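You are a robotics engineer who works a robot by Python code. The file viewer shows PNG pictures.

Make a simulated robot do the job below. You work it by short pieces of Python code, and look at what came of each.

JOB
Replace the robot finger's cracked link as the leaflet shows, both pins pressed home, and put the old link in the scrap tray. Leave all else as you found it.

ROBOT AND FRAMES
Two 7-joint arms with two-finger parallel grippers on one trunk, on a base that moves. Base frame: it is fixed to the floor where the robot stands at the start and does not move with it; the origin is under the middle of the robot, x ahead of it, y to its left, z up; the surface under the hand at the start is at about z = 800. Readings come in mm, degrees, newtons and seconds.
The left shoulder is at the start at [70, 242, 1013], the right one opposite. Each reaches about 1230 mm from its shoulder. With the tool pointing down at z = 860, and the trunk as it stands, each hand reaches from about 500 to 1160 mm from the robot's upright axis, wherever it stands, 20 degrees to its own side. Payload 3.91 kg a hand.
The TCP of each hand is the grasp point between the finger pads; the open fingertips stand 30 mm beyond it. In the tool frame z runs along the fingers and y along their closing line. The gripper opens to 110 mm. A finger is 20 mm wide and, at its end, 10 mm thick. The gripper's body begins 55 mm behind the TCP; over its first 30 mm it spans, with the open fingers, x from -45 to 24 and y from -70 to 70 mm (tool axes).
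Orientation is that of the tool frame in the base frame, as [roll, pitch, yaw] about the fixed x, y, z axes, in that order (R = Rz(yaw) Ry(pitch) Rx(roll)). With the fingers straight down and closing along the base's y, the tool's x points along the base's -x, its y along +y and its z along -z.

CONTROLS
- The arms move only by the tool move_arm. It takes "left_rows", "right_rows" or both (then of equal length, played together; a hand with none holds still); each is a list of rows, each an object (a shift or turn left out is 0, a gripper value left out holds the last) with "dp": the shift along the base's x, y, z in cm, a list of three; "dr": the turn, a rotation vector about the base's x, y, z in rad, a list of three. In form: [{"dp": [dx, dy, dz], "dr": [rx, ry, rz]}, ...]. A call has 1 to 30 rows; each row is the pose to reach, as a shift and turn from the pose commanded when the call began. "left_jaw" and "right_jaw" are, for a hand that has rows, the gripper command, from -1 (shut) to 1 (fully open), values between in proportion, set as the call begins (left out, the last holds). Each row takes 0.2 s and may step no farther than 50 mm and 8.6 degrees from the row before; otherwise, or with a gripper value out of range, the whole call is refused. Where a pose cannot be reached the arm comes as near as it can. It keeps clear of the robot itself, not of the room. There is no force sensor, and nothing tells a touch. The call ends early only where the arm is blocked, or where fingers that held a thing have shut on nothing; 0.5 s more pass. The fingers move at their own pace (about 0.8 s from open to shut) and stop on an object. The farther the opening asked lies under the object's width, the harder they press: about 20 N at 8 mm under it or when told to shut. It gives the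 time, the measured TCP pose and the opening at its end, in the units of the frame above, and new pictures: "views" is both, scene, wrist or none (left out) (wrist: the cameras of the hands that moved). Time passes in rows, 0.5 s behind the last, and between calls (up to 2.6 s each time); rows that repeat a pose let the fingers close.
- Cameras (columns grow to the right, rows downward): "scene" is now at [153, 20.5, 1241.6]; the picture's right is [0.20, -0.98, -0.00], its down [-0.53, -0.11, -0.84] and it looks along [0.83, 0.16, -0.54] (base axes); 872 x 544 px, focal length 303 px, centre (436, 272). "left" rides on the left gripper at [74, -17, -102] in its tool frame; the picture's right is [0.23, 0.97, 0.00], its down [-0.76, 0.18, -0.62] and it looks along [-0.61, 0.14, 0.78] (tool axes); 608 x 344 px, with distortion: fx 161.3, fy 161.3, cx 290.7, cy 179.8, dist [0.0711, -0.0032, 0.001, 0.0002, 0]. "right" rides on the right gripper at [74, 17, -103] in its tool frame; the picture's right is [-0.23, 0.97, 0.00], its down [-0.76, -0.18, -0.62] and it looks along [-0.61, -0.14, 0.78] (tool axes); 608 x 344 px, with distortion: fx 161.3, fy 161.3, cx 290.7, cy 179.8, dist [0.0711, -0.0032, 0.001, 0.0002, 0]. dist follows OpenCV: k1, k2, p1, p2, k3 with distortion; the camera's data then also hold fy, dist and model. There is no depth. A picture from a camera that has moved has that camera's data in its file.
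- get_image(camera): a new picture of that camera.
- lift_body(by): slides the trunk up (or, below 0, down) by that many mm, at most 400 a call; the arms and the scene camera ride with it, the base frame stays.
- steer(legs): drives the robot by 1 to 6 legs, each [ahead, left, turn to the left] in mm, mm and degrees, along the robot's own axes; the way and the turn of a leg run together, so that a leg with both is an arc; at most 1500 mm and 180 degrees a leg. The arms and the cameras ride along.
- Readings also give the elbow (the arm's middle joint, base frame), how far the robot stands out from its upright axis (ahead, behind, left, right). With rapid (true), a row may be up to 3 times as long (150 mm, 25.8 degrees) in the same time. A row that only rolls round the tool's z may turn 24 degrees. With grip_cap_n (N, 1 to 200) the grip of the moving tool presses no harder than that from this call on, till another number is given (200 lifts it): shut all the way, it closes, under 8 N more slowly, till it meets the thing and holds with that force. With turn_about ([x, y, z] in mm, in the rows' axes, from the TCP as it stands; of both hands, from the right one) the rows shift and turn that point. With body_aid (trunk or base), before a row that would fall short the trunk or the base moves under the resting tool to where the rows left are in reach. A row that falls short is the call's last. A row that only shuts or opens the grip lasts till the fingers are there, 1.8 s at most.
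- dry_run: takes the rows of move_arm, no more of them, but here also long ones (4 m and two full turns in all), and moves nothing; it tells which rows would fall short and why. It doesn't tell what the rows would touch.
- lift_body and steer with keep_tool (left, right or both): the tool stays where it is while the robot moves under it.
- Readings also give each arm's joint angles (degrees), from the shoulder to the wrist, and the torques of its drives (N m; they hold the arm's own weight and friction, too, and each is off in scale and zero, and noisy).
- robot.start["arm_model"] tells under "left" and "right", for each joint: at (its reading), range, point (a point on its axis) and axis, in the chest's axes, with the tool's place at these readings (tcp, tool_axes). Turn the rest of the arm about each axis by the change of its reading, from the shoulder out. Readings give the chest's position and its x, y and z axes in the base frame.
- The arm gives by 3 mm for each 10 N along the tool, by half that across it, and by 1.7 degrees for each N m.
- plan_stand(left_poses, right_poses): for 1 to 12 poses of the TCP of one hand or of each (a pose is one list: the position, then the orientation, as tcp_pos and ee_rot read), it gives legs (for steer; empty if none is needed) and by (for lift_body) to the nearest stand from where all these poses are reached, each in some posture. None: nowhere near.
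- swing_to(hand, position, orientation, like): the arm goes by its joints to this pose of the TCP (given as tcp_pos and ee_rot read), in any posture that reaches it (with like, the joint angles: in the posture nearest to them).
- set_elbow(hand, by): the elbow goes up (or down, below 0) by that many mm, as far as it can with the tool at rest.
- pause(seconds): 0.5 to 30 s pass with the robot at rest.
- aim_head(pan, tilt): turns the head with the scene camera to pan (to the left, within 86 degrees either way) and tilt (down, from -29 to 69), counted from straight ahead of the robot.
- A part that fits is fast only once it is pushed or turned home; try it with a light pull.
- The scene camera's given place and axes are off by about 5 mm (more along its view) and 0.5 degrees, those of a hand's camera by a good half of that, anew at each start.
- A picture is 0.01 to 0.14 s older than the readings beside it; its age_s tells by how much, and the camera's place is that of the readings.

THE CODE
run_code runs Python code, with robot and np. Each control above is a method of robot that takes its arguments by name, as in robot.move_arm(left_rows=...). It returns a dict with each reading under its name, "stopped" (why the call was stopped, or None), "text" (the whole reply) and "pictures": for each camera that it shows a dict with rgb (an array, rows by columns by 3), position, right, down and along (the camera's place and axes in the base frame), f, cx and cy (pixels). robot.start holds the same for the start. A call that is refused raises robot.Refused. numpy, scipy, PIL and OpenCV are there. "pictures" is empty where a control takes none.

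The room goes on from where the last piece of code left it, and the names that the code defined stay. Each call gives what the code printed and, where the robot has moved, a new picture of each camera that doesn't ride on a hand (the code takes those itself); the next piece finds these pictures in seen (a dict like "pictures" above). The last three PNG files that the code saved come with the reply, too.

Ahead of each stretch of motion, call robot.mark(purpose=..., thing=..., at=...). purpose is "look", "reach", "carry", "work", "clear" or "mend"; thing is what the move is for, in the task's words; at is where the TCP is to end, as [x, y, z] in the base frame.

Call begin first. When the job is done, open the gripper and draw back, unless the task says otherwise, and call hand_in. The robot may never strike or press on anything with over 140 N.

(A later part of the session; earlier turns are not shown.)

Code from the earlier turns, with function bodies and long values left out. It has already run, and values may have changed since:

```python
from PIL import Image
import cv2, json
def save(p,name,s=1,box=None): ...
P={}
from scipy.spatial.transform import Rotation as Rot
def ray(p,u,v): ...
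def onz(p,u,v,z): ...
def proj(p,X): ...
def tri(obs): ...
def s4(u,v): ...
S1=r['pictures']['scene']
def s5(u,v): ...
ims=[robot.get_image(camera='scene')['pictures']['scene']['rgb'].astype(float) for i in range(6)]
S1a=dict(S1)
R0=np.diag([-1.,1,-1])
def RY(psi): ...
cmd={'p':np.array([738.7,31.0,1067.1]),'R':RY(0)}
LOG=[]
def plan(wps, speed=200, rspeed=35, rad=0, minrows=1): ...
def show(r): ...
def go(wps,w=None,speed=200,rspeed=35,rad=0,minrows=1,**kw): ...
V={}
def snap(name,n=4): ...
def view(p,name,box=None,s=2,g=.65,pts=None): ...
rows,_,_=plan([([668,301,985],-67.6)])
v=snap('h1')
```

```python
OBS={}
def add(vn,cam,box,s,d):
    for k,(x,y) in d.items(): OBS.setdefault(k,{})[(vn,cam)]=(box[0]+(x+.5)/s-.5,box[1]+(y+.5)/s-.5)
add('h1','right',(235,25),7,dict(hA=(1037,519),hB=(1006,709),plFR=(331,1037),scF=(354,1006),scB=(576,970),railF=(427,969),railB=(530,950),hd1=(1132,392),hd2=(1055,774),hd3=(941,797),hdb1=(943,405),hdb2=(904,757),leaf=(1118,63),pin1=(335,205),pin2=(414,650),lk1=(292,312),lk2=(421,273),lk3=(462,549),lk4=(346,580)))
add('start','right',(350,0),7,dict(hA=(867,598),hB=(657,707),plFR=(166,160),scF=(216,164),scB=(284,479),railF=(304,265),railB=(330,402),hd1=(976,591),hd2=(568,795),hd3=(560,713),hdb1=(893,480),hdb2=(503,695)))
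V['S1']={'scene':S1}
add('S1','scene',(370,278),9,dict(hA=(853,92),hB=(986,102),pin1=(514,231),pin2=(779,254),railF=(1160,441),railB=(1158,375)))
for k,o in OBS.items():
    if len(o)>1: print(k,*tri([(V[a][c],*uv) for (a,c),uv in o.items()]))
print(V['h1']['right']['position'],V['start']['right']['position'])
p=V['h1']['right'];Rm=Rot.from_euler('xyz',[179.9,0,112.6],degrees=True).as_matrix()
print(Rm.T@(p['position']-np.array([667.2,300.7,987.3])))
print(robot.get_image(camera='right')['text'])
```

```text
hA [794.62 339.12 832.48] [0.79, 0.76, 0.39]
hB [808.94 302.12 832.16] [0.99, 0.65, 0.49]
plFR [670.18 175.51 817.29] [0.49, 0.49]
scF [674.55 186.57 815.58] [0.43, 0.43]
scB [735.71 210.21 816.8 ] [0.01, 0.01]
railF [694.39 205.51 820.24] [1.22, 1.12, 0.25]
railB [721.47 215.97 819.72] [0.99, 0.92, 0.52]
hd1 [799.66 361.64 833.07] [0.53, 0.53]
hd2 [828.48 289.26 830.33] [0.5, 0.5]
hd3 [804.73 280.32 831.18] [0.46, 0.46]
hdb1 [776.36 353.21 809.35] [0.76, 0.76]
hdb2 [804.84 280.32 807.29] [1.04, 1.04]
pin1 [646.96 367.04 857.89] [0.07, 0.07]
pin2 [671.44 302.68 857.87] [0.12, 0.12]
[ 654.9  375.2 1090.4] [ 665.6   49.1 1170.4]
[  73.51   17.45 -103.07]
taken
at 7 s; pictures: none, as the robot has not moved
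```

```python
def rd(v):
    r=v['read'];return np.array(r['right_tcp_pos']),Rot.from_euler('xyz',r['right_ee_rot'],degrees=True).as_matrix()
t,Rm=rd(V['h1']);p=V['h1']['right']
CT=dict(p);CT['position']=Rm.T@(p['position']-t)
for k in['right','down','along']: CT[k]=Rm.T@p[k];print(k,np.round(CT[k],4).tolist())
for w,sy,sx,box,xy in [(110.2,1,1,(200,45),(1088,636)),(110.2,1,-1,(200,45),(1086,775)),(110.2,-1,1,(200,45),(233,815)),(110.2,-1,-1,(200,45),(288,928)),(44.1,1,1,(235,25),(572,836)),(44.1,-1,1,(235,25),(219,908)),(44.1,-1,-1,(235,25),(262,1020))]:
    uv=(box[0]+(xy[0]+.5)/7-.5,box[1]+(xy[1]+.5)/7-.5)
    print(w,sy,sx,np.array(uv),onz(CT,*uv,30))
st=robot.start;Rm=Rot.from_euler('xyz',st['right_ee_rot'],degrees=True).as_matrix();p=P['right']
print(Rm.T@(p['position']-np.array(st['right_tcp_pos'])),[np.round(Rm.T@p[k],4).tolist() for k in['right','down','along']])
view(V['h1']['scene'],'a.png',(410,220,500,340),10)
```

```text
right [-0.2263, 0.9741, 0.0015]
down [-0.7607, -0.1757, -0.6248]
along [-0.6084, -0.1425, 0.7808]
110.2 1 1 [355.   135.43] [ 4.78 57.69 30.  ]
110.2 1 -1 [354.71 155.29] [-15.1   57.86  30.  ]
110.2 -1 1 [232.86 161.  ] [  4.81 -55.64  30.  ]
110.2 -1 -1 [240.71 177.14] [-15.06 -56.53  30.  ]
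44.1 1 1 [316.29 144.  ] [ 4.58 24.71 30.  ]
44.1 -1 1 [265.86 154.29] [  4.84 -22.56  30.  ]
44.1 -1 -1 [272.   170.29] [-13.97 -22.42  30.  ]
[  73.4   18.2 -103.5] [[-0.2267, 0.9739, 0.0006], [-0.7616, -0.1768, -0.6235], [-0.6072, -0.1418, 0.7818]]
at 7 s; pictures: a.png
```

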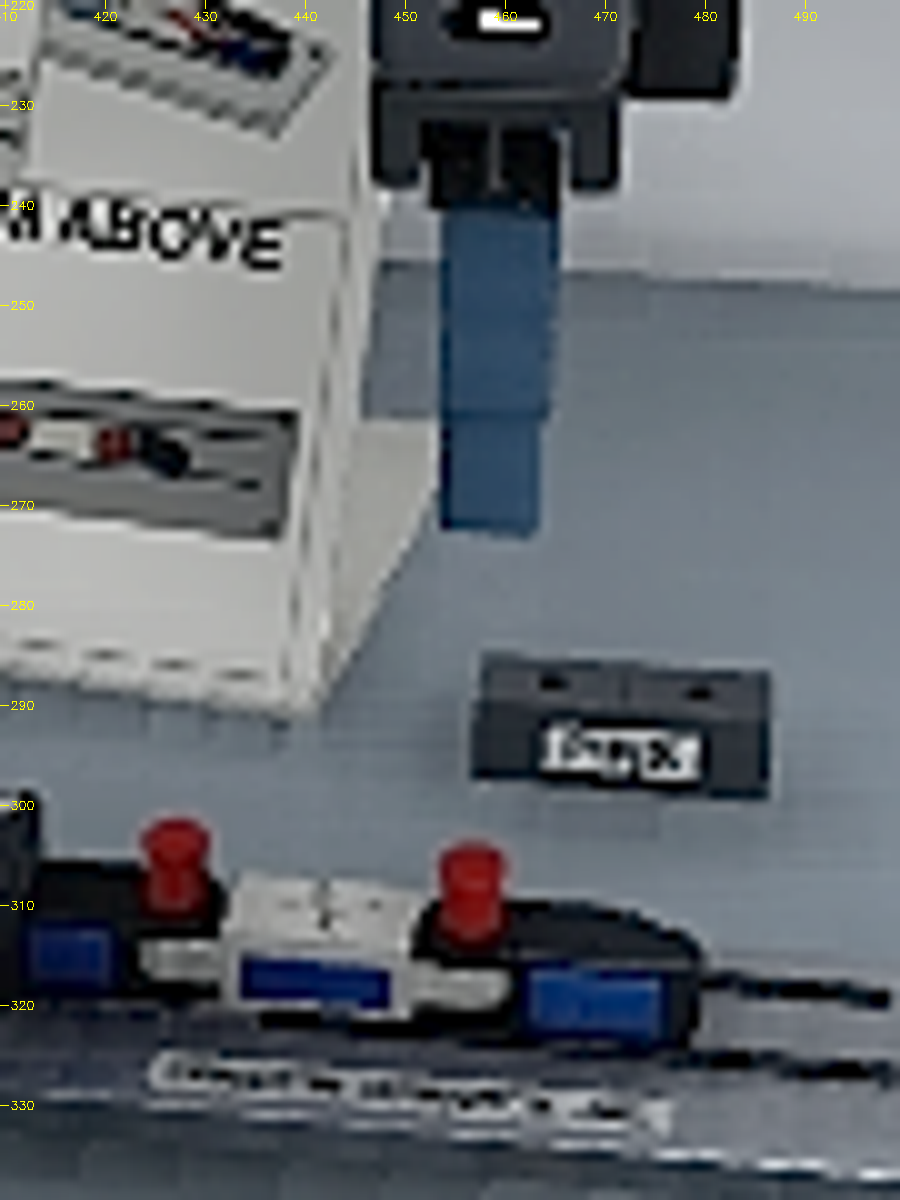

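```python
go([([669,307,908],-68.8)],speed=150)
v=snap('h2');view(v['right'],'a.png');view(v['right'],'b.png',(220,35,390,215),7);view(v['scene'],'c.png',(400,260,500,340),10)
```

```text
t 7.7 stop None pos [668.4, 307.3, 908.7] rot [-179.8, 0.3, 111.3] w 44.1 | cmd [669. 307. 908.] err [-0.6  0.3  0.7]
   q [101.4, -1.3, -92.7, 86.6, -78.8, 87.9, -24.0] tau [64.68, 1.56, 12.87, -3.76, -0.53, 0.05, -0.58] chest [9.6, 3.8, 1013.0]
at 8 s; pictures: scene, a.png, b.png, c.png
```

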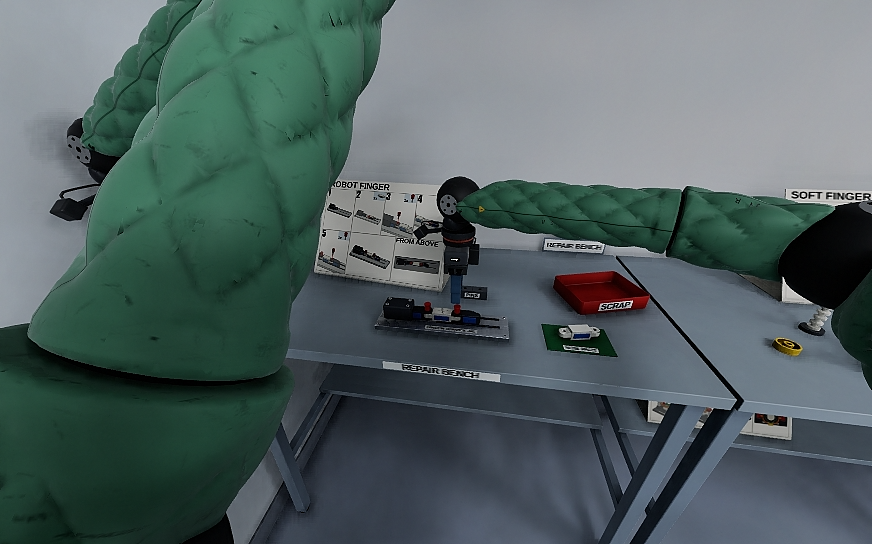

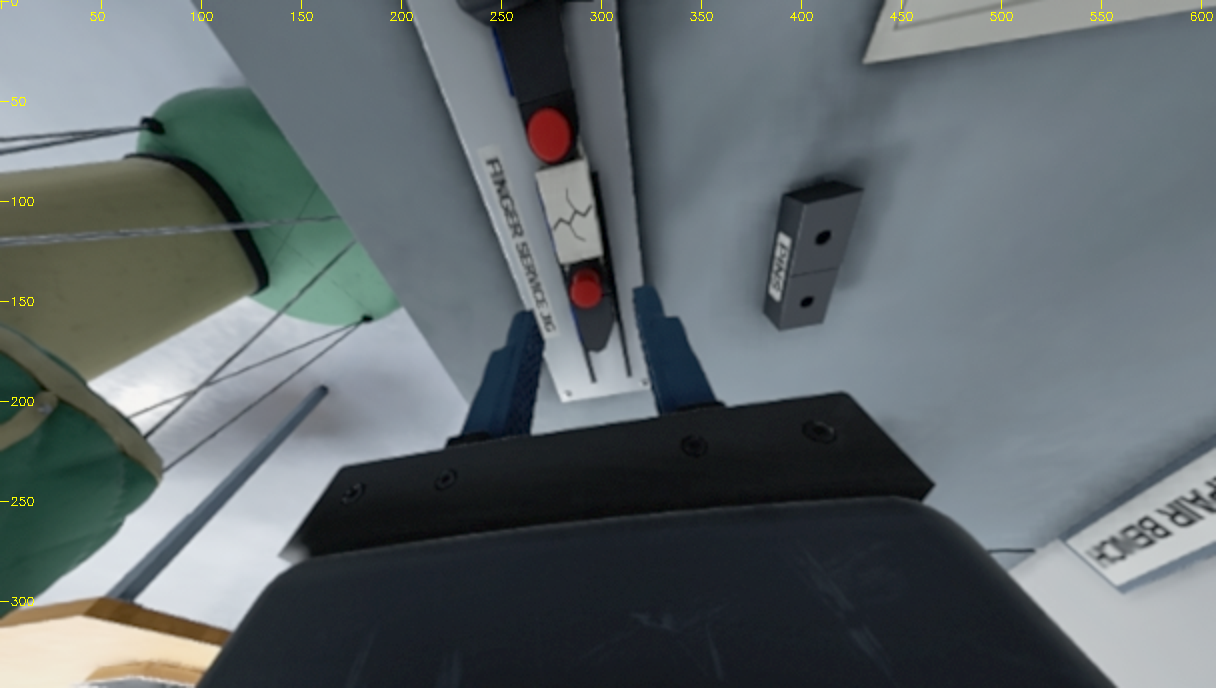

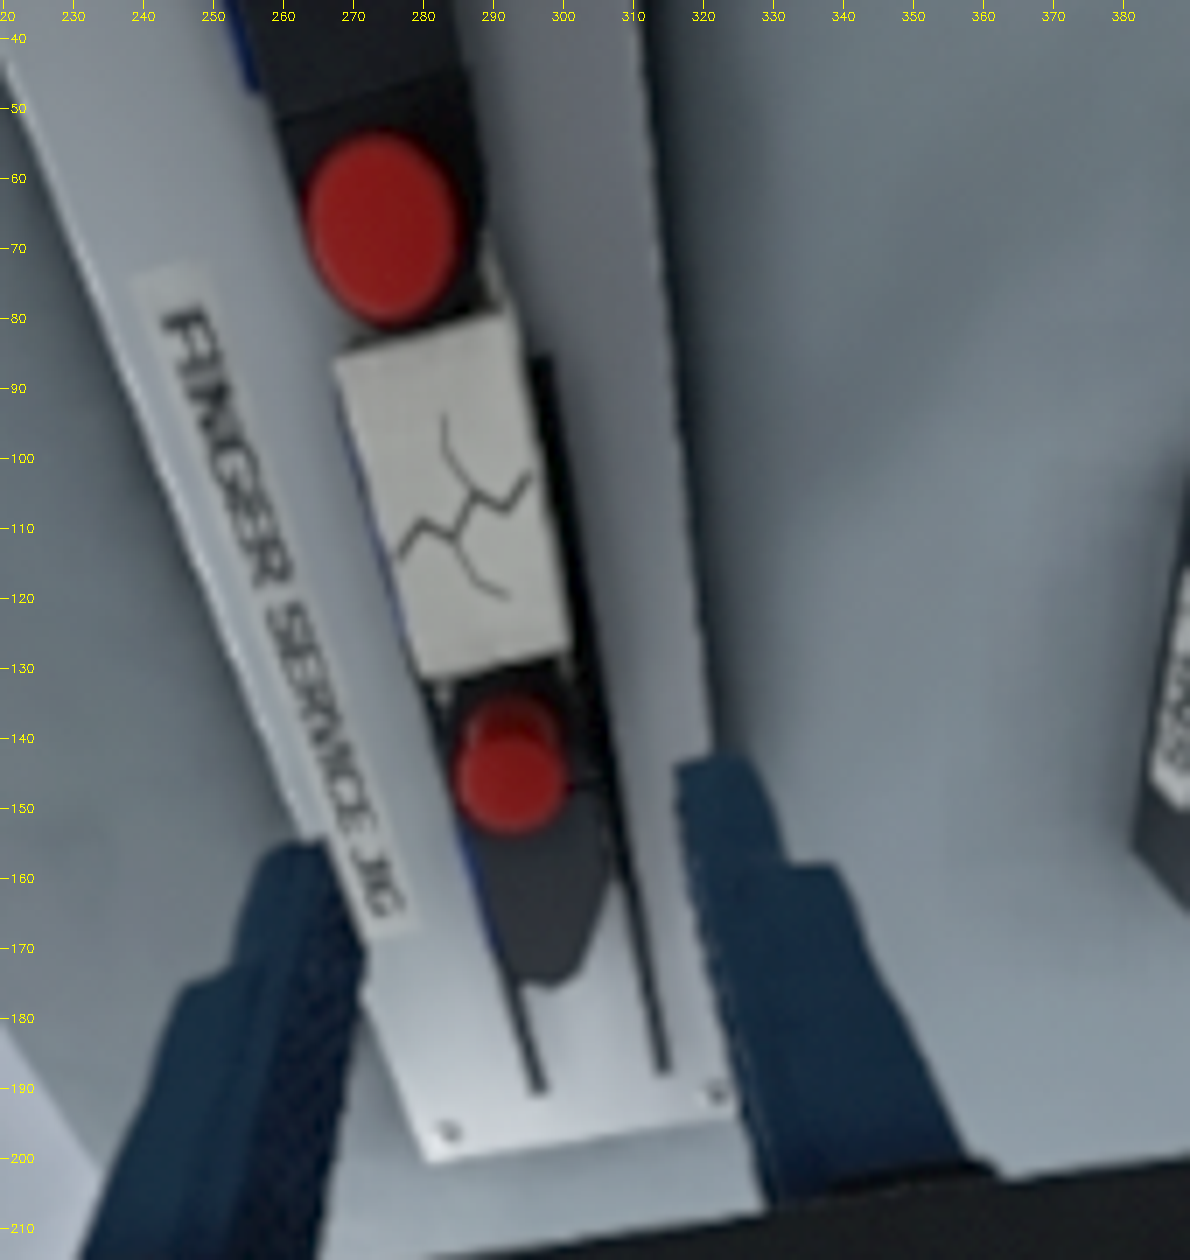

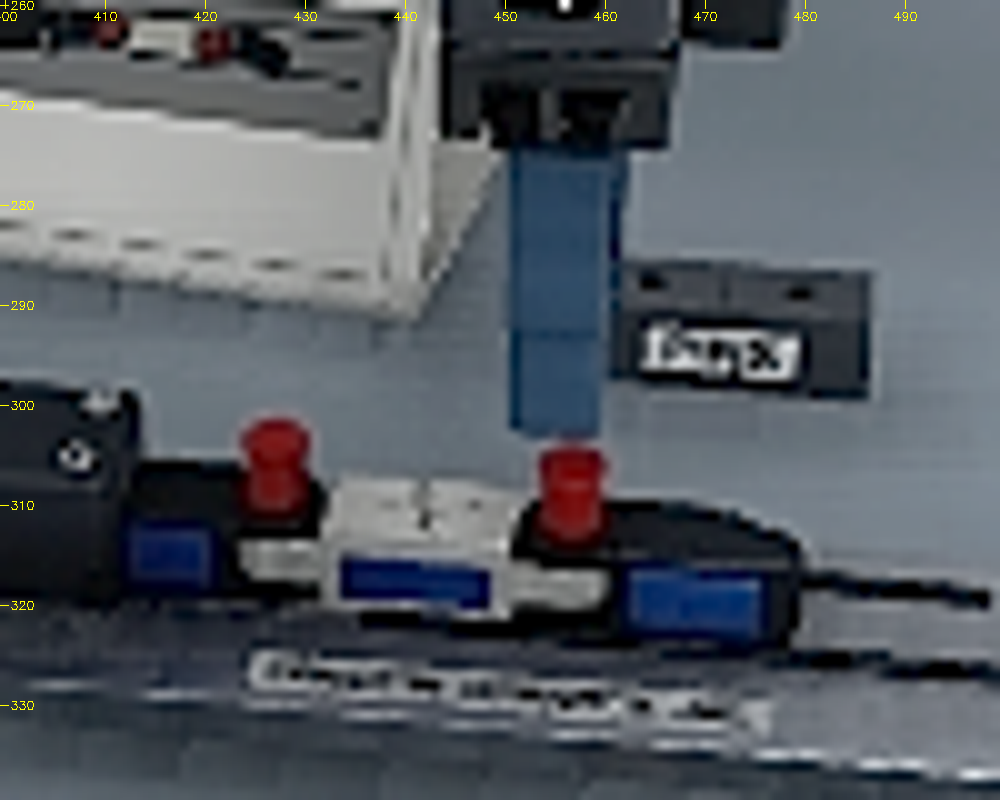

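```python
add('h2','right',(220,35),7,dict(pin1=(381,227),pin2=(511,783),plFR=(426,1164),scF=(449,1131),scB=(716,1092),railF=(540,1094),railB=(665,1076),lk1=(334,356),lk2=(503,312),lk3=(569,652),lk4=(422,683),ck1=(477,492),ck2=(453,539)))
add('h1','right',(235,25),7,dict(ck1=(391,420),ck2=(373,457)))
add('h1','scene',(410,220),10,dict(pin1=(175,838),pin2=(473,862),hA=(553,683),hB=(699,692),railB=(888,999),hd1=(481,651),hd2=(772,673),hdb1=(471,778),hdb2=(769,800),leaf=(305,722),lk1=(226,921),lk2=(240,872),lk3=(418,887),lk4=(411,937)))
add('h2','scene',(400,260),10,dict(pin1=(275,438),pin2=(573,462),hA=(653,282),hB=(799,292),railB=(989,599),hd2=(872,272),hdb2=(869,400),leaf=(405,322)))
view(V['h2']['right'],'a.png',(365,20,455,175),8)
view(V['h2']['right'],'b.png',(250,40,330,170),10,g=.45)
```

```text
at 8 s; pictures: a.png, b.png
```

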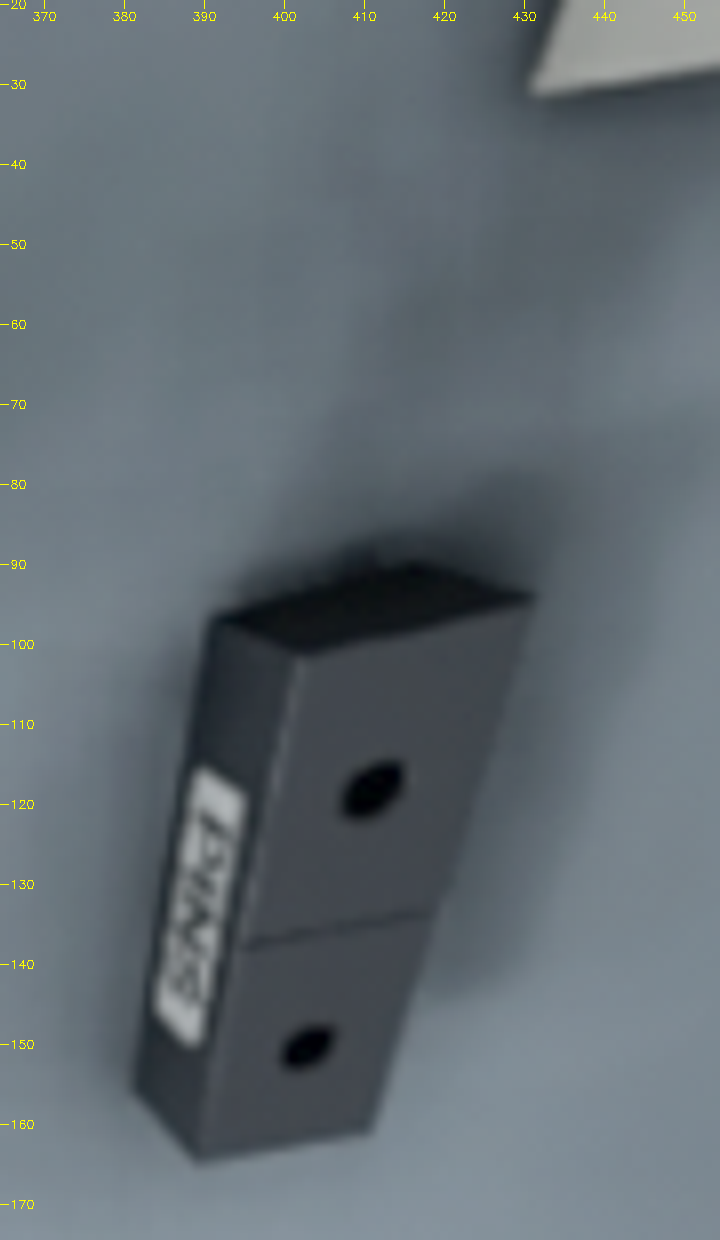

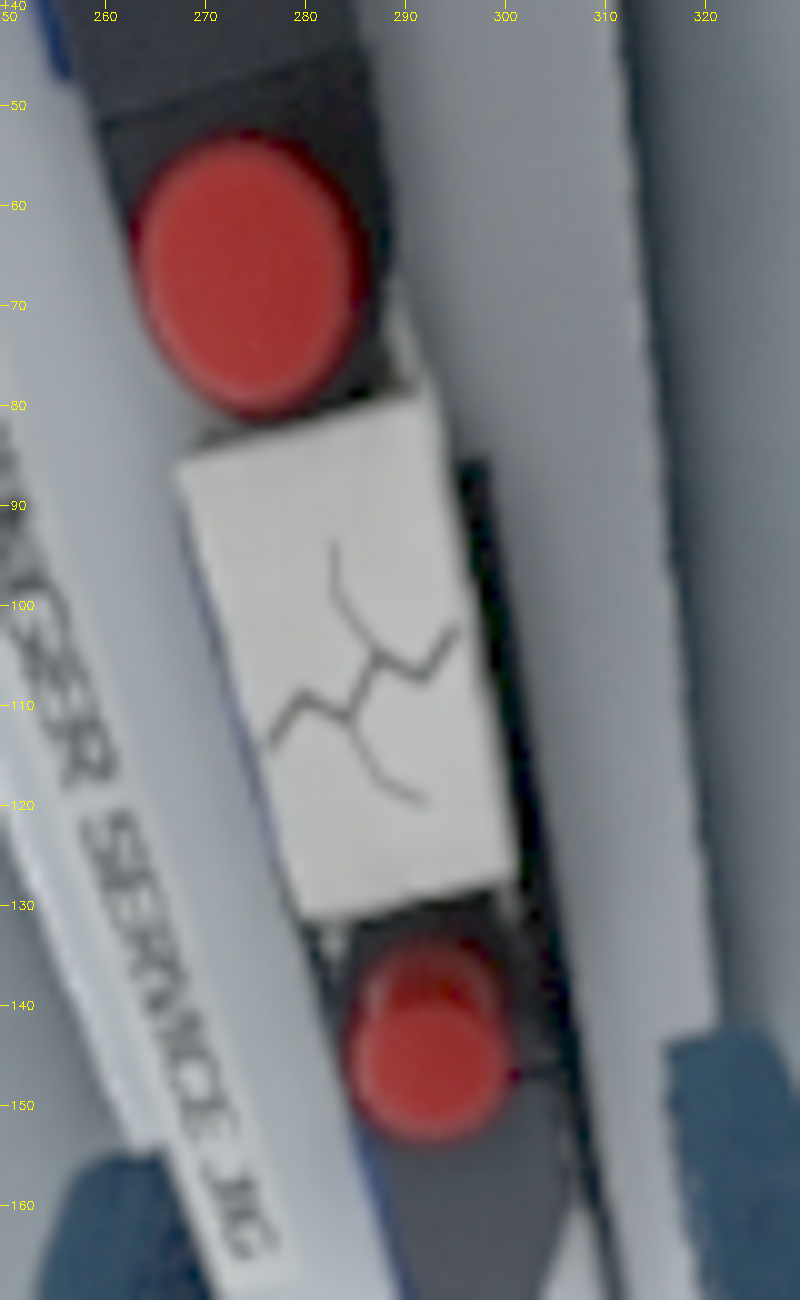

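```python
add('h2','right',(365,20),8,dict(hA=(373,790),hB=(307,1048),hd1=(538,598),hd2=(372,1133),hd3=(198,1165),hdb1=(208,617),hdb2=(131,1088),leaf=(528,98)))
from scipy.optimize import least_squares
CAMR=np.array([[-0.2267,0.9739,0.0006],[-0.7616,-0.1768,-0.6235],[-0.6072,-0.1418,0.7818]]).T
CAMR=Rot.from_matrix(CAMR).as_matrix();CAMP=np.array([73.6,17.4,-103.1])
def campose(p): return np.array(p['position'],float),Rot.from_matrix(np.stack([p['right'],p['down'],p['along']],1)).as_matrix()
def toolpose(v):
    o,M=campose(v['right']);Rt=M@CAMR.T;return o-Rt@CAMP,Rt
def pj(o,M,X,cam):
    c=(np.atleast_2d(X)-o)@M;x=c[:,0]/c[:,2];y=c[:,1]/c[:,2]
    if cam=='scene': return np.stack([436+303.2*x,272+303.2*y],1)
    r2=x*x+y*y;k=1+.0711*r2-.0032*r2*r2
    return np.stack([290.7+161.3*(x*k+2*.001*x*y+.0002*(r2+2*x*x)),179.8+161.3*(y*k+.001*(r2+2*y*y)+2*.0002*x*y)],1)
FING=[(110.2,1,1,355.,135.43),(110.2,1,-1,354.71,155.29),(110.2,-1,1,232.86,161.),(110.2,-1,-1,240.71,177.14),(44.1,1,1,316.1,143.9),(44.1,-1,1,265.9,154.3),(44.1,-1,-1,272.,170.8)]
# outer tip edge centre of a finger in scene views: view,w,sy,u,v
SF=[('h1',44.1,-1,458.3,272.7),('h2',44.1,-1,454.9,303.3)]
def rv(v): return Rot.from_rotvec(np.radians(v)).as_matrix()
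SAME=[['hA','hB','hd1','hd2','hd3'],['pin1','pin2'],['lk1','lk2','lk3','lk4','ck1','ck2'],['scF','scB'],['railF','railB'],['hdb1','hdb2']]
BA={}
def ba(verbose=True):
    names=[k for k,o in OBS.items() if len(o)>1]
    views=sorted({a for k in names for a in OBS[k]}|{(s[0],c) for s in SF for c in('right','scene')})
    X0=[tri([(V[a][c],*uv) for (a,c),uv in OBS[k].items()])[0] for k in names]
    base={a:(toolpose(V[a[0]]) if a[1]=='right' else campose(V[a[0]]['scene'])) for a in views}
    nv=len(views);ix={a:i for i,a in enumerate(views)}
    per={a:([i for i,k in enumerate(names) if a in OBS[k]],np.array([OBS[k][a] for k in names if a in OBS[k]])) for a in views}
    def un(x):
        hp=CAMP+x[0:3];hR=rv(x[3:6])@CAMR;cams={};tools={}
        for a in views:
            e=x[13+6*ix[a]:19+6*ix[a]];o,M=base[a];o=o+e[:3];M=rv(e[3:])@M
            if a[1]=='right': tools[a[0]]=(o,M);cams[a]=(o+M@hp,M@hR)
            else: cams[a]=(o+M@x[6:9],M@rv(x[9:12]))
        return hp,hR,cams,tools,x[13+6*nv:].reshape(-1,3)
    def f(x):
        hp,hR,cams,tools,X=un(x)
        r=[x[0:3]/3.5,x[3:6]/.35,x[6:9]/6,x[9:12]/.5,(x[13:13+6*nv].reshape(-1,6)/[.3,.3,.3,.07,.07,.07]).ravel()]
        for a in views:
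            if len(per[a][0]): r.append(((pj(*cams[a],X[per[a][0]],a[1])-per[a][1])/.3).ravel())
        for w,sy,sx,u,v in FING: r.append((pj(hp,hR,np.array([10*sx,sy*(w/2+x[12]),30]),'right')[0]-[u,v])/.5)
        for vn,w,sy,u,v in SF:
            o,M=tools[vn];r.append((pj(*cams[(vn,'scene')],o+M@np.array([0,sy*(w/2+10),30]),'scene')[0]-[u,v])/[.3,.7])
        for g in SAME:
            z=np.array([X[names.index(k),2] for k in g if k in names]);r.append((z-z.mean())/.15)
        return np.concatenate(r)
    x0=np.r_[np.zeros(13+6*nv),np.ravel(X0)]
    s=least_squares(f,x0,loss='soft_l1',f_scale=1.5)
    hp,hR,cams,tools,X=un(s.x);sd=np.sqrt(np.diag(np.linalg.inv(s.jac.T@s.jac)))
    BA.update(hp=hp,hR=hR,cams=cams,tools=tools,X=dict(zip(names,X)),x=s.x)
    print('hand',s.x[:6],'sd',sd[:6],'\nscene',s.x[6:12],'d',s.x[12],'rms',np.sqrt(np.mean(s.fun**2)))
    if verbose:
        for i,k in enumerate(names): print(k,X[i],'sd',sd[13+6*nv+3*i:][:3],'maxres',round(max(np.abs(pj(*cams[a],X[i],a[1])[0]-uv).max() for a,uv in OBS[k].items()),2))
def cal(vn,c='right',fit=True):
    p=dict(V[vn][c])
    if fit and (vn,c) in BA['cams']: o,M=BA['cams'][(vn,c)]
    elif c=='right':
        t,R=toolpose(V[vn]);o,M=t+R@BA['hp'],R@BA['hR']
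    else:
        o,M=campose(p);o,M=o+M@BA['x'][6:9],M@rv(BA['x'][9:12])
    p.update(position=o,right=M[:,0],down=M[:,1],along=M[:,2]);return p
ba()
X=BA['X']
def ang(d): return np.degrees(np.arctan2(d[1],d[0]))
print(ang(X['pin2']-X['pin1']),ang((X['railF']+X['railB'])/2-X['pin1']),ang(X['hB']-X['hA']),ang(X['scB']-X['scF'])-90, np.linalg.norm(X['pin2']-X['pin1']),np.linalg.norm(X['hA']-X['hB']))
print(toolpose(V['h2'])[0],BA['tools']['h2'][0])
```

```text
hand [ 4.29 -0.73  1.72  0.16 -0.17  0.05] sd [0.73 0.5  0.84 0.14 0.18 0.14] 
scene [-2.7   2.64 -4.88 -0.16  0.01  0.13] d 1.167205733250959 rms 0.70190246771952
hA [794.33 341.27 825.93] sd [0.57 0.51 1.14] maxres 0.2
hB [808.72 303.76 825.92] sd [0.57 0.53 1.14] maxres 0.18
plFR [667.69 174.97 811.54] sd [0.6  0.69 1.06] maxres 0.09
scF [671.83 186.36 810.76] sd [0.65 0.74 1.05] maxres 0.51
scB [733.88 210.   810.83] sd [0.58 0.62 1.05] maxres 0.43
railF [692.29 205.49 814.06] sd [0.63 0.62 0.96] maxres 0.49
railB [719.5  216.21 814.03] sd [0.56 0.58 0.96] maxres 0.39
hd1 [799.49 364.5  825.92] sd [0.61 0.54 1.15] maxres 0.55
hd2 [827.9  290.4  825.86] sd [0.62 0.58 1.14] maxres 0.6
hd3 [804.15 281.22 825.89] sd [0.57 0.55 1.14] maxres 0.2
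hdb1 [775.56 355.23 801.5 ] sd [0.59 0.54 1.23] maxres 0.5
hdb2 [804.09 280.92 801.42] sd [0.61 0.58 1.22] maxres 0.4
leaf [781.5  407.67 800.37] sd [0.97 0.59 1.74] maxres 1.06
pin1 [644.81 369.89 852.12] sd [0.53 0.55 0.91] maxres 0.12
pin2 [669.69 304.25 852.15] sd [0.5  0.51 0.9 ] maxres 0.15
lk1 [638.53 353.82 836.97] sd [0.56 0.59 1.02] maxres 0.54
lk2 [660.1  362.28 836.94] sd [0.55 0.56 1.02] maxres 0.43
lk3 [676.51 320.36 836.96] sd [0.52 0.59 1.02] maxres 0.4
lk4 [654.29 311.51 836.99] sd [0.53 0.59 1.02] maxres 0.44
ck1 [659.16 340.52 836.96] sd [0.56 0.55 1.02] maxres 0.34
ck2 [656.55 333.84 836.96] sd [0.54 0.56 1.02] maxres 0.23
-69.23454669365265 -68.98732515870631 -69.0153130706707 -69.14099996293673 70.19514104990746 40.177881295617645
[669.87 306.36 909.82] [669.39 306.23 909.79]
at 8 s; pictures: none, as the robot has not moved
```

```python
for i in range(3):
    r=robot.get_image(camera='right');t,R=toolpose(r['pictures']);print(t,Rot.from_matrix(R).as_euler('xyz',degrees=True))
for k in['start','h1','h2']:
    t,R=toolpose(V[k]);print(k,t,Rot.from_matrix(R).as_euler('xyz',degrees=True),V[k]['cmd'][0],BA['tools'][k][0])
def circ(c,r,n=40): 
    t=np.linspace(0,2*np.pi,n,endpoint=False);return np.array(c)+np.stack([r*np.cos(t),r*np.sin(t),0*t],1)
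p=cal('h2');X=BA['X']
pts=np.r_[circ(X['pin1'],8),circ(X['pin2'],8),circ(X['pin2']-[0,0,15],7)]
view(p,'a.png',(250,40,330,170),10,g=.45,pts=proj(p,pts))
p=cal('h2','scene');view(p,'b.png',(410,290,490,335),15,g=.5,pts=proj(p,pts))
```

```text
[669.87 306.36 909.82] [-179.9     0.23  111.27]
[669.87 306.36 909.82] [-179.9     0.23  111.27]
[669.87 306.36 909.82] [-179.9     0.23  111.27]
start [ 739.11   31.6  1067.25] [-179.94   -0.05  180.  ] [ 738.7   31.  1067.1] [ 739.16   31.6  1067.22]
h1 [667.26 300.45 987.4 ] [179.97   0.08 112.62] [668. 301. 985.] [667.63 300.58 987.46]
h2 [669.87 306.36 909.82] [-179.9     0.23  111.27] [669. 307. 908.] [669.39 306.23 909.79]
at 8 s; pictures: a.png, b.png
```

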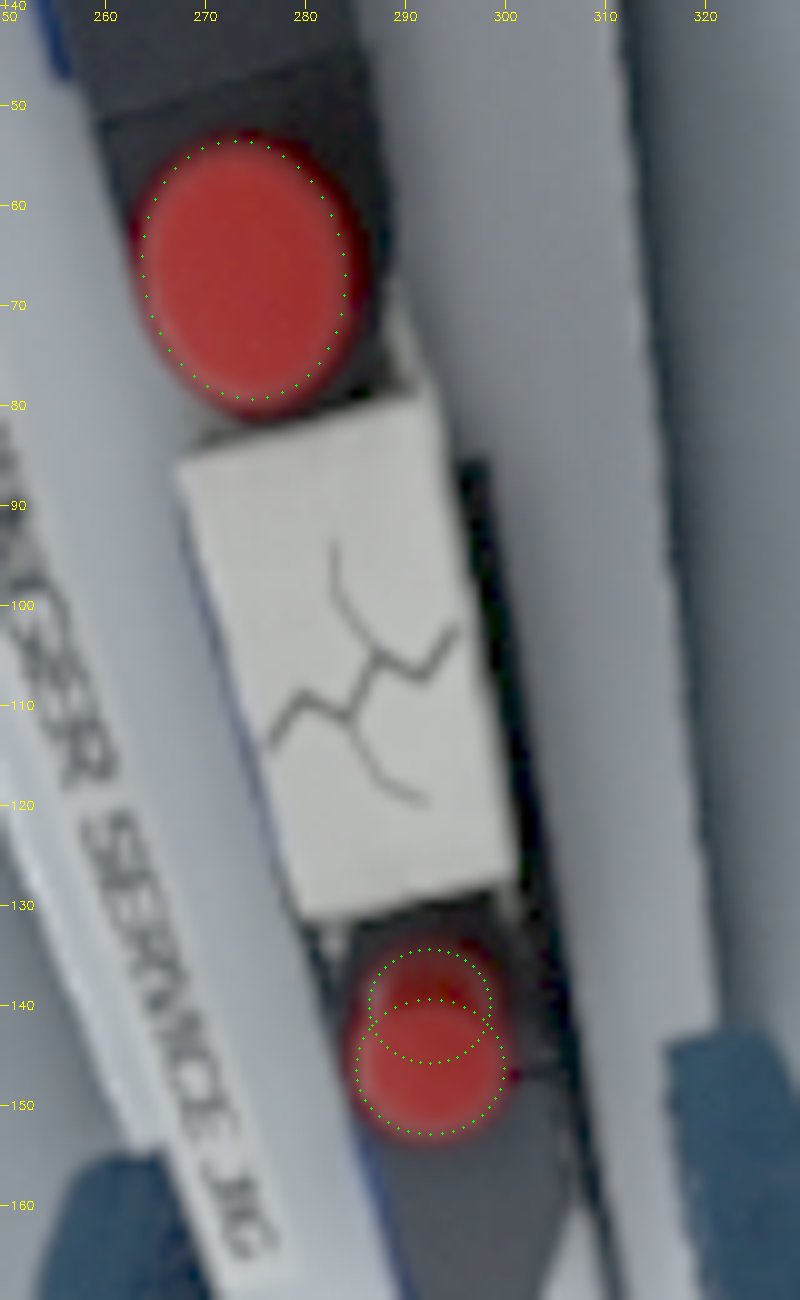

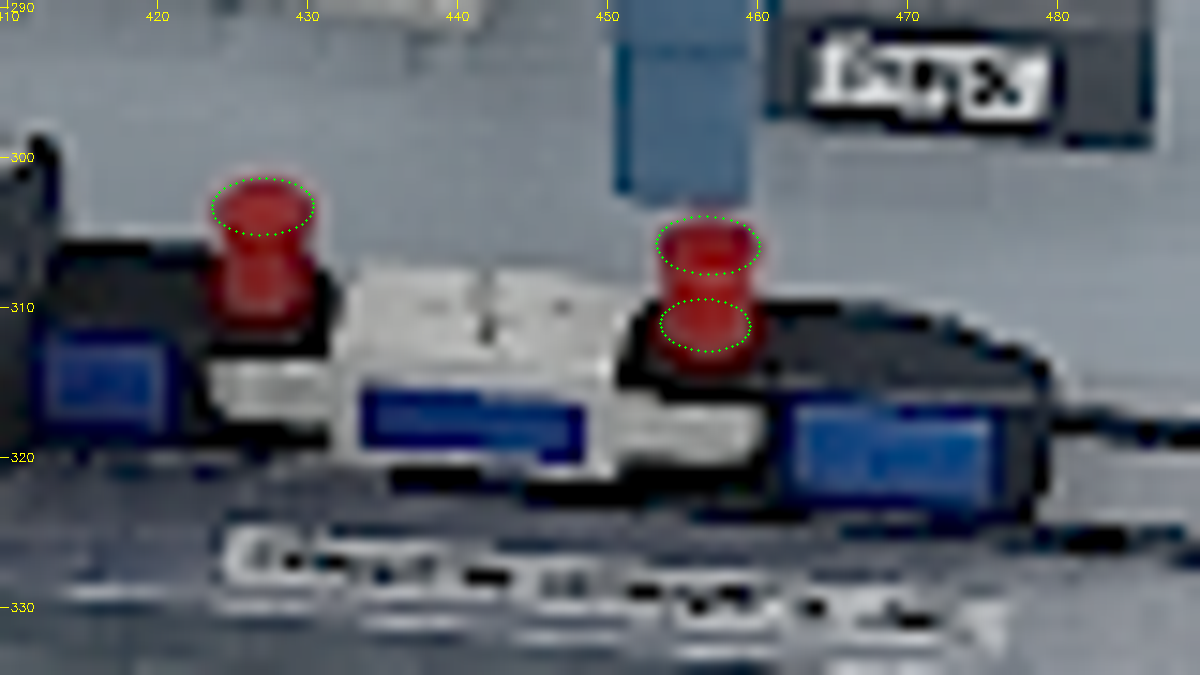

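```python
PSI=-69.15
A=np.array([np.cos(np.radians(-69.05)),np.sin(np.radians(-69.05)),0]);N=np.array([-A[1],A[0],0]);Z=np.array([0,0,1.])
def anz(d): return np.array([d@A,d@N,d@Z])
go([([669.6,304.9,867.3],PSI)],w=30,speed=70)
v=snap('g2');view(v['right'],'a.png',(220,50,390,225),7);view(v['right'],'b.png',(380,20,480,195),7);view(v['scene'],'c.png',(400,260,500,340),10)
t,R=toolpose(v);print(t,Rot.from_matrix(R).as_euler('xyz',degrees=True))
```

```text
t 9.0 stop None pos [669.3, 304.5, 867.0] rot [-179.7, 0.0, 111.0] w 29.9 | cmd [669.6 304.9 867.3] err [-0.3 -0.4 -0.3]
   q [99.1, -1.0, -94.6, 87.4, -81.0, 85.6, -23.2] tau [64.29, -0.64, 13.78, -1.65, -0.59, 0.26, -0.33] chest [9.6, 3.8, 1013.0]
[670.7  304.89 867.12] [-179.95    0.01  110.88]
at 9 s; pictures: scene, a.png, b.png, c.png
```

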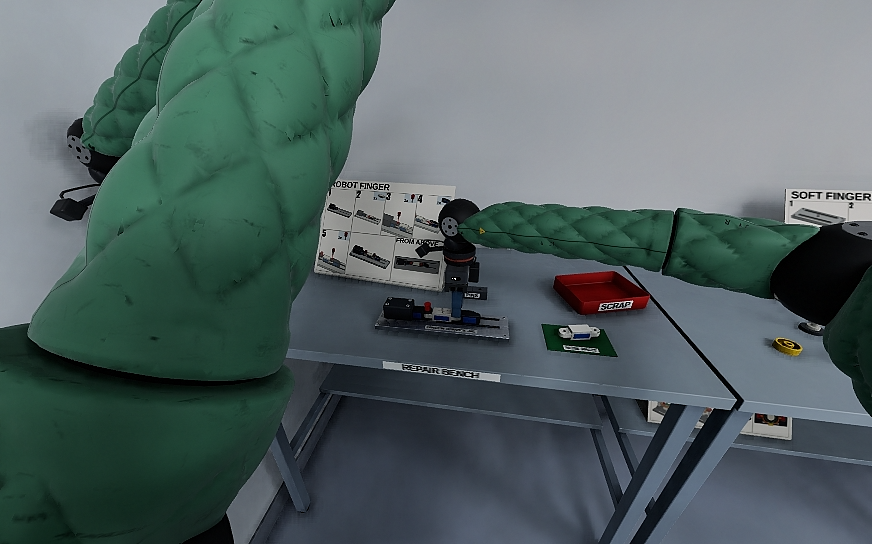

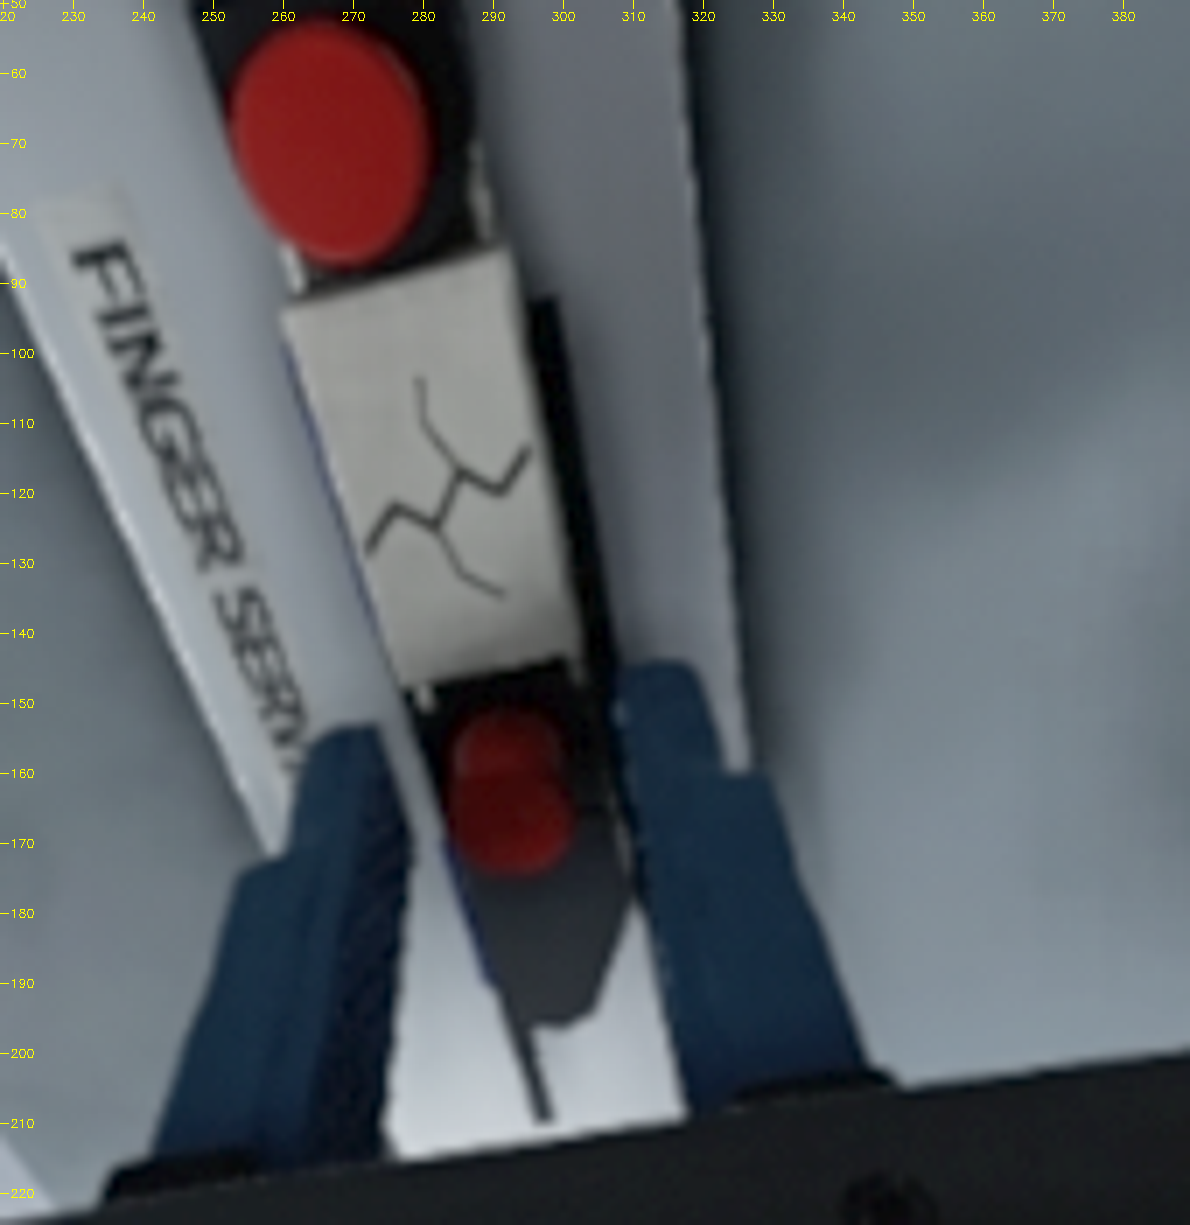

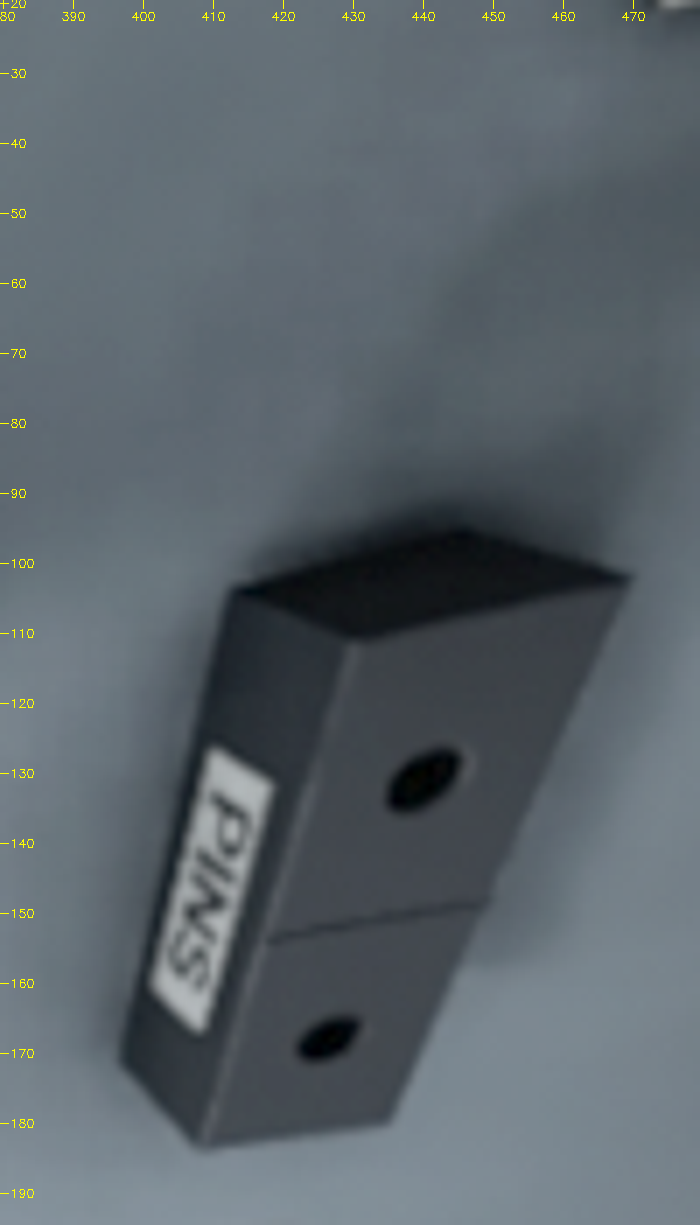

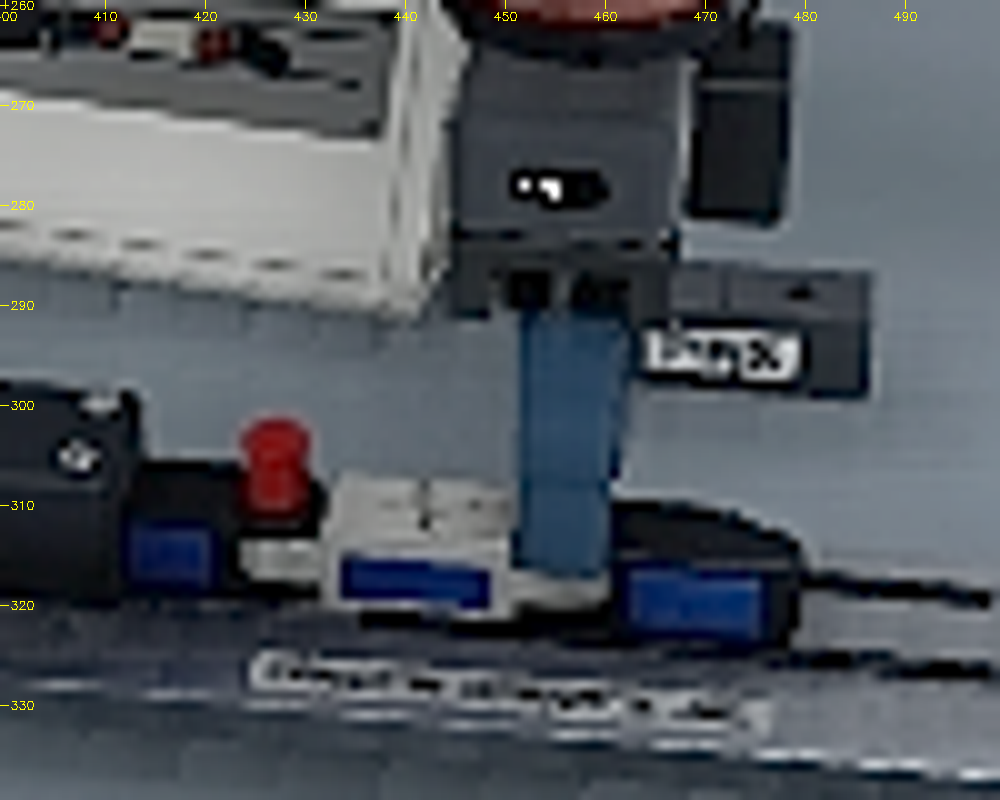

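```python
add('g2','right',(220,50),7,dict(pin1=(331,146),pin2=(510,823),railF=(545,1122),lk1=(281,309),lk2=(504,246),lk3=(576,653),lk4=(398,690),ck1=(463,469),ck2=(433,528)))
add('g2','right',(380,20),7,dict(hA=(425,780),hB=(328,1039),hd1=(636,577),hd2=(390,1124),hd3=(200,1151),hdb1=(230,589),hdb2=(118,1061)))
add('g2','scene',(400,260),10,dict(pin1=(275,438),hB=(799,292),railB=(989,599),hd2=(872,272),hdb2=(869,400),leaf=(405,322)))
SF.append(('g2',29.9,-1,455.3,316.7))
FING+= [(29.9,-1,1,273.4,152.8),(29.9,-1,-1,278.4,170.0)]
import inspect
ba()
X=BA['X'];t,R=BA['tools']['g2'];print(t,'pin in tool',R.T@(X['pin2']-t),R.T@(X['lk3']-t),R.T@(X['lk4']-t))
p=cal('g2')
pts=np.r_[circ(X['pin1'],8),circ(X['pin2'],8),circ(X['pin2']-[0,0,15],7)]
view(p,'a.png',(260,130,330,200),14,g=.4,pts=proj(p,pts))
```

```text
hand [ 4.17 -0.73  1.63  0.14 -0.11  0.08] sd [0.64 0.47 0.74 0.13 0.16 0.14] 
scene [-3.08  3.59 -4.41 -0.1   0.06  0.2 ] d 1.201255209018276 rms 0.7370817448646102
hA [794.9  341.43 825.62] sd [0.51 0.48 0.99] maxres 0.21
hB [809.22 303.88 825.59] sd [0.5  0.5  0.98] maxres 0.22
plFR [667.79 175.18 811.06] sd [0.51 0.64 0.96] maxres 0.08
scF [671.95 186.58 810.29] sd [0.57 0.69 0.93] maxres 0.52
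scB [734.1  210.14 810.37] sd [0.51 0.59 0.93] maxres 0.44
railF [692.18 205.63 813.52] sd [0.5  0.57 0.82] maxres 0.71
railB [719.67 216.42 813.48] sd [0.49 0.53 0.83] maxres 0.44
hd1 [800.05 364.68 825.6 ] sd [0.56 0.49 0.99] maxres 0.54
hd2 [828.29 290.4  825.54] sd [0.55 0.54 0.99] maxres 0.59
hd3 [804.46 281.31 825.55] sd [0.5  0.53 0.98] maxres 0.23
hdb1 [776.06 355.44 800.88] sd [0.51 0.48 1.05] maxres 0.63
hdb2 [804.5  281.01 800.79] sd [0.53 0.54 1.05] maxres 0.48
leaf [782.07 408.04 799.88] sd [0.86 0.54 1.51] maxres 1.01
pin1 [645.23 370.19 851.65] sd [0.41 0.48 0.78] maxres 0.21
pin2 [670.03 304.36 851.71] sd [0.37 0.46 0.76] maxres 0.18
lk1 [638.87 354.1  836.14] sd [0.42 0.49 0.89] maxres 0.55
lk2 [660.84 362.73 836.1 ] sd [0.44 0.48 0.89] maxres 0.65
lk3 [676.59 320.54 836.12] sd [0.41 0.5  0.88] maxres 0.5
lk4 [654.45 311.89 836.15] sd [0.39 0.54 0.89] maxres 0.57
ck1 [659.49 340.83 836.12] sd [0.39 0.48 0.89] maxres 0.37
ck2 [656.8  333.94 836.13] sd [0.39 0.49 0.89] maxres 0.21
[670.38 304.43 867.4 ] pin in tool [ 0.06 -0.34 15.69] [12.83 11.59 31.26] [ 12.68 -12.18  31.26]
at 9 s; pictures: a.png
```

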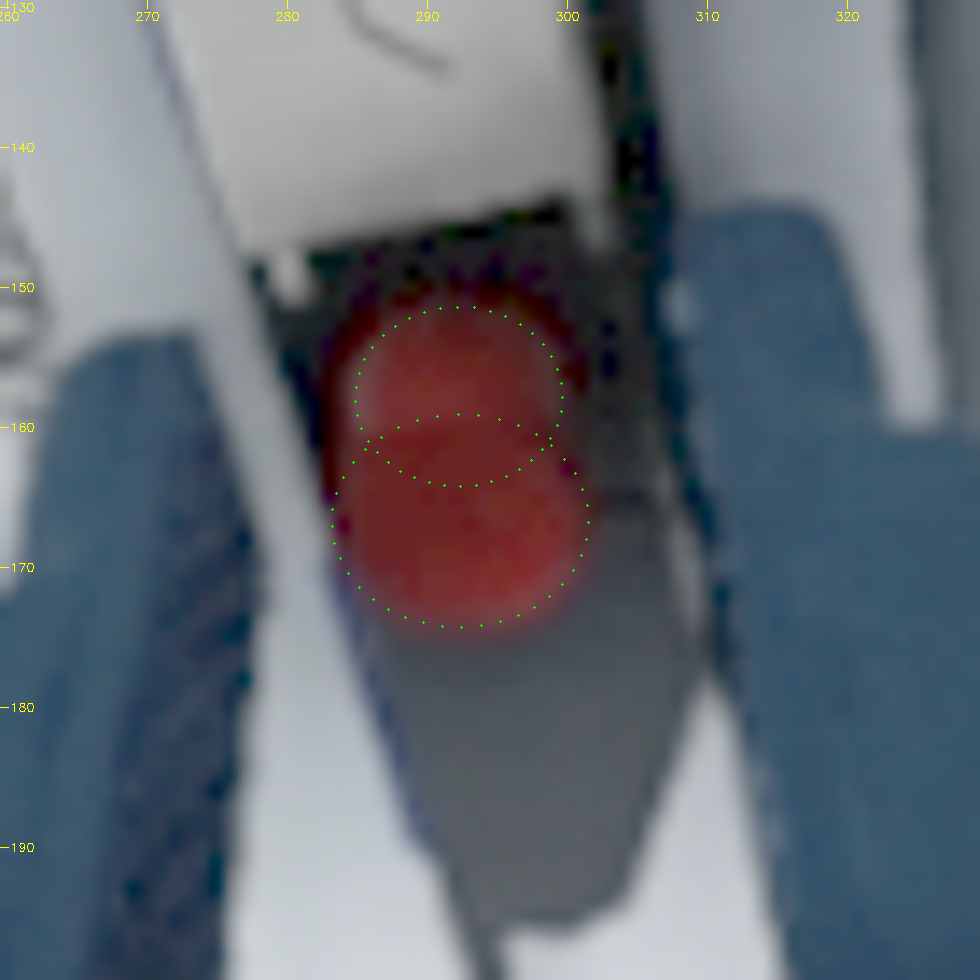

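```python
go([([669.4,304.8,868.3],PSI)],w=0,minrows=3)
v=snap('c2')
robot.mark(purpose='work',thing='outer pin',at=[669.4,304.8,908])
go([([669.4,304.8,908],PSI)],speed=28)
v=snap('u2');view(V['c2']['right'],'a.png',(240,110,350,215),9,g=.5);view(v['right'],'b.png',(220,35,390,215),7);view(v['scene'],'c.png',(400,260,500,340),10)
```

```text
t 10.1 stop None pos [669.2, 303.6, 869.4] rot [-179.7, 0.0, 111.0] w 14.2 | cmd [669.4 304.8 868.3] err [-0.2 -1.2  1.1]
   q [99.2, -1.0, -94.4, 87.4, -80.9, 85.8, -23.2] tau [65.73, 2.0, 12.48, -2.44, -0.57, 0.13, -0.36] chest [9.6, 3.7, 1013.0]
t 12.2 stop None pos [669.0, 305.3, 908.6] rot [-179.7, 0.0, 111.0] w 14.2 | cmd [669.4 304.8 908. ] err [-0.4  0.5  0.6]
   q [101.2, -1.1, -92.5, 86.7, -79.0, 87.9, -23.7] tau [63.56, 1.5, 12.16, -3.64, -0.41, 0.39, -0.45] chest [9.5, 3.7, 1013.0]
at 12 s; pictures: scene, a.png, b.png, c.png
```

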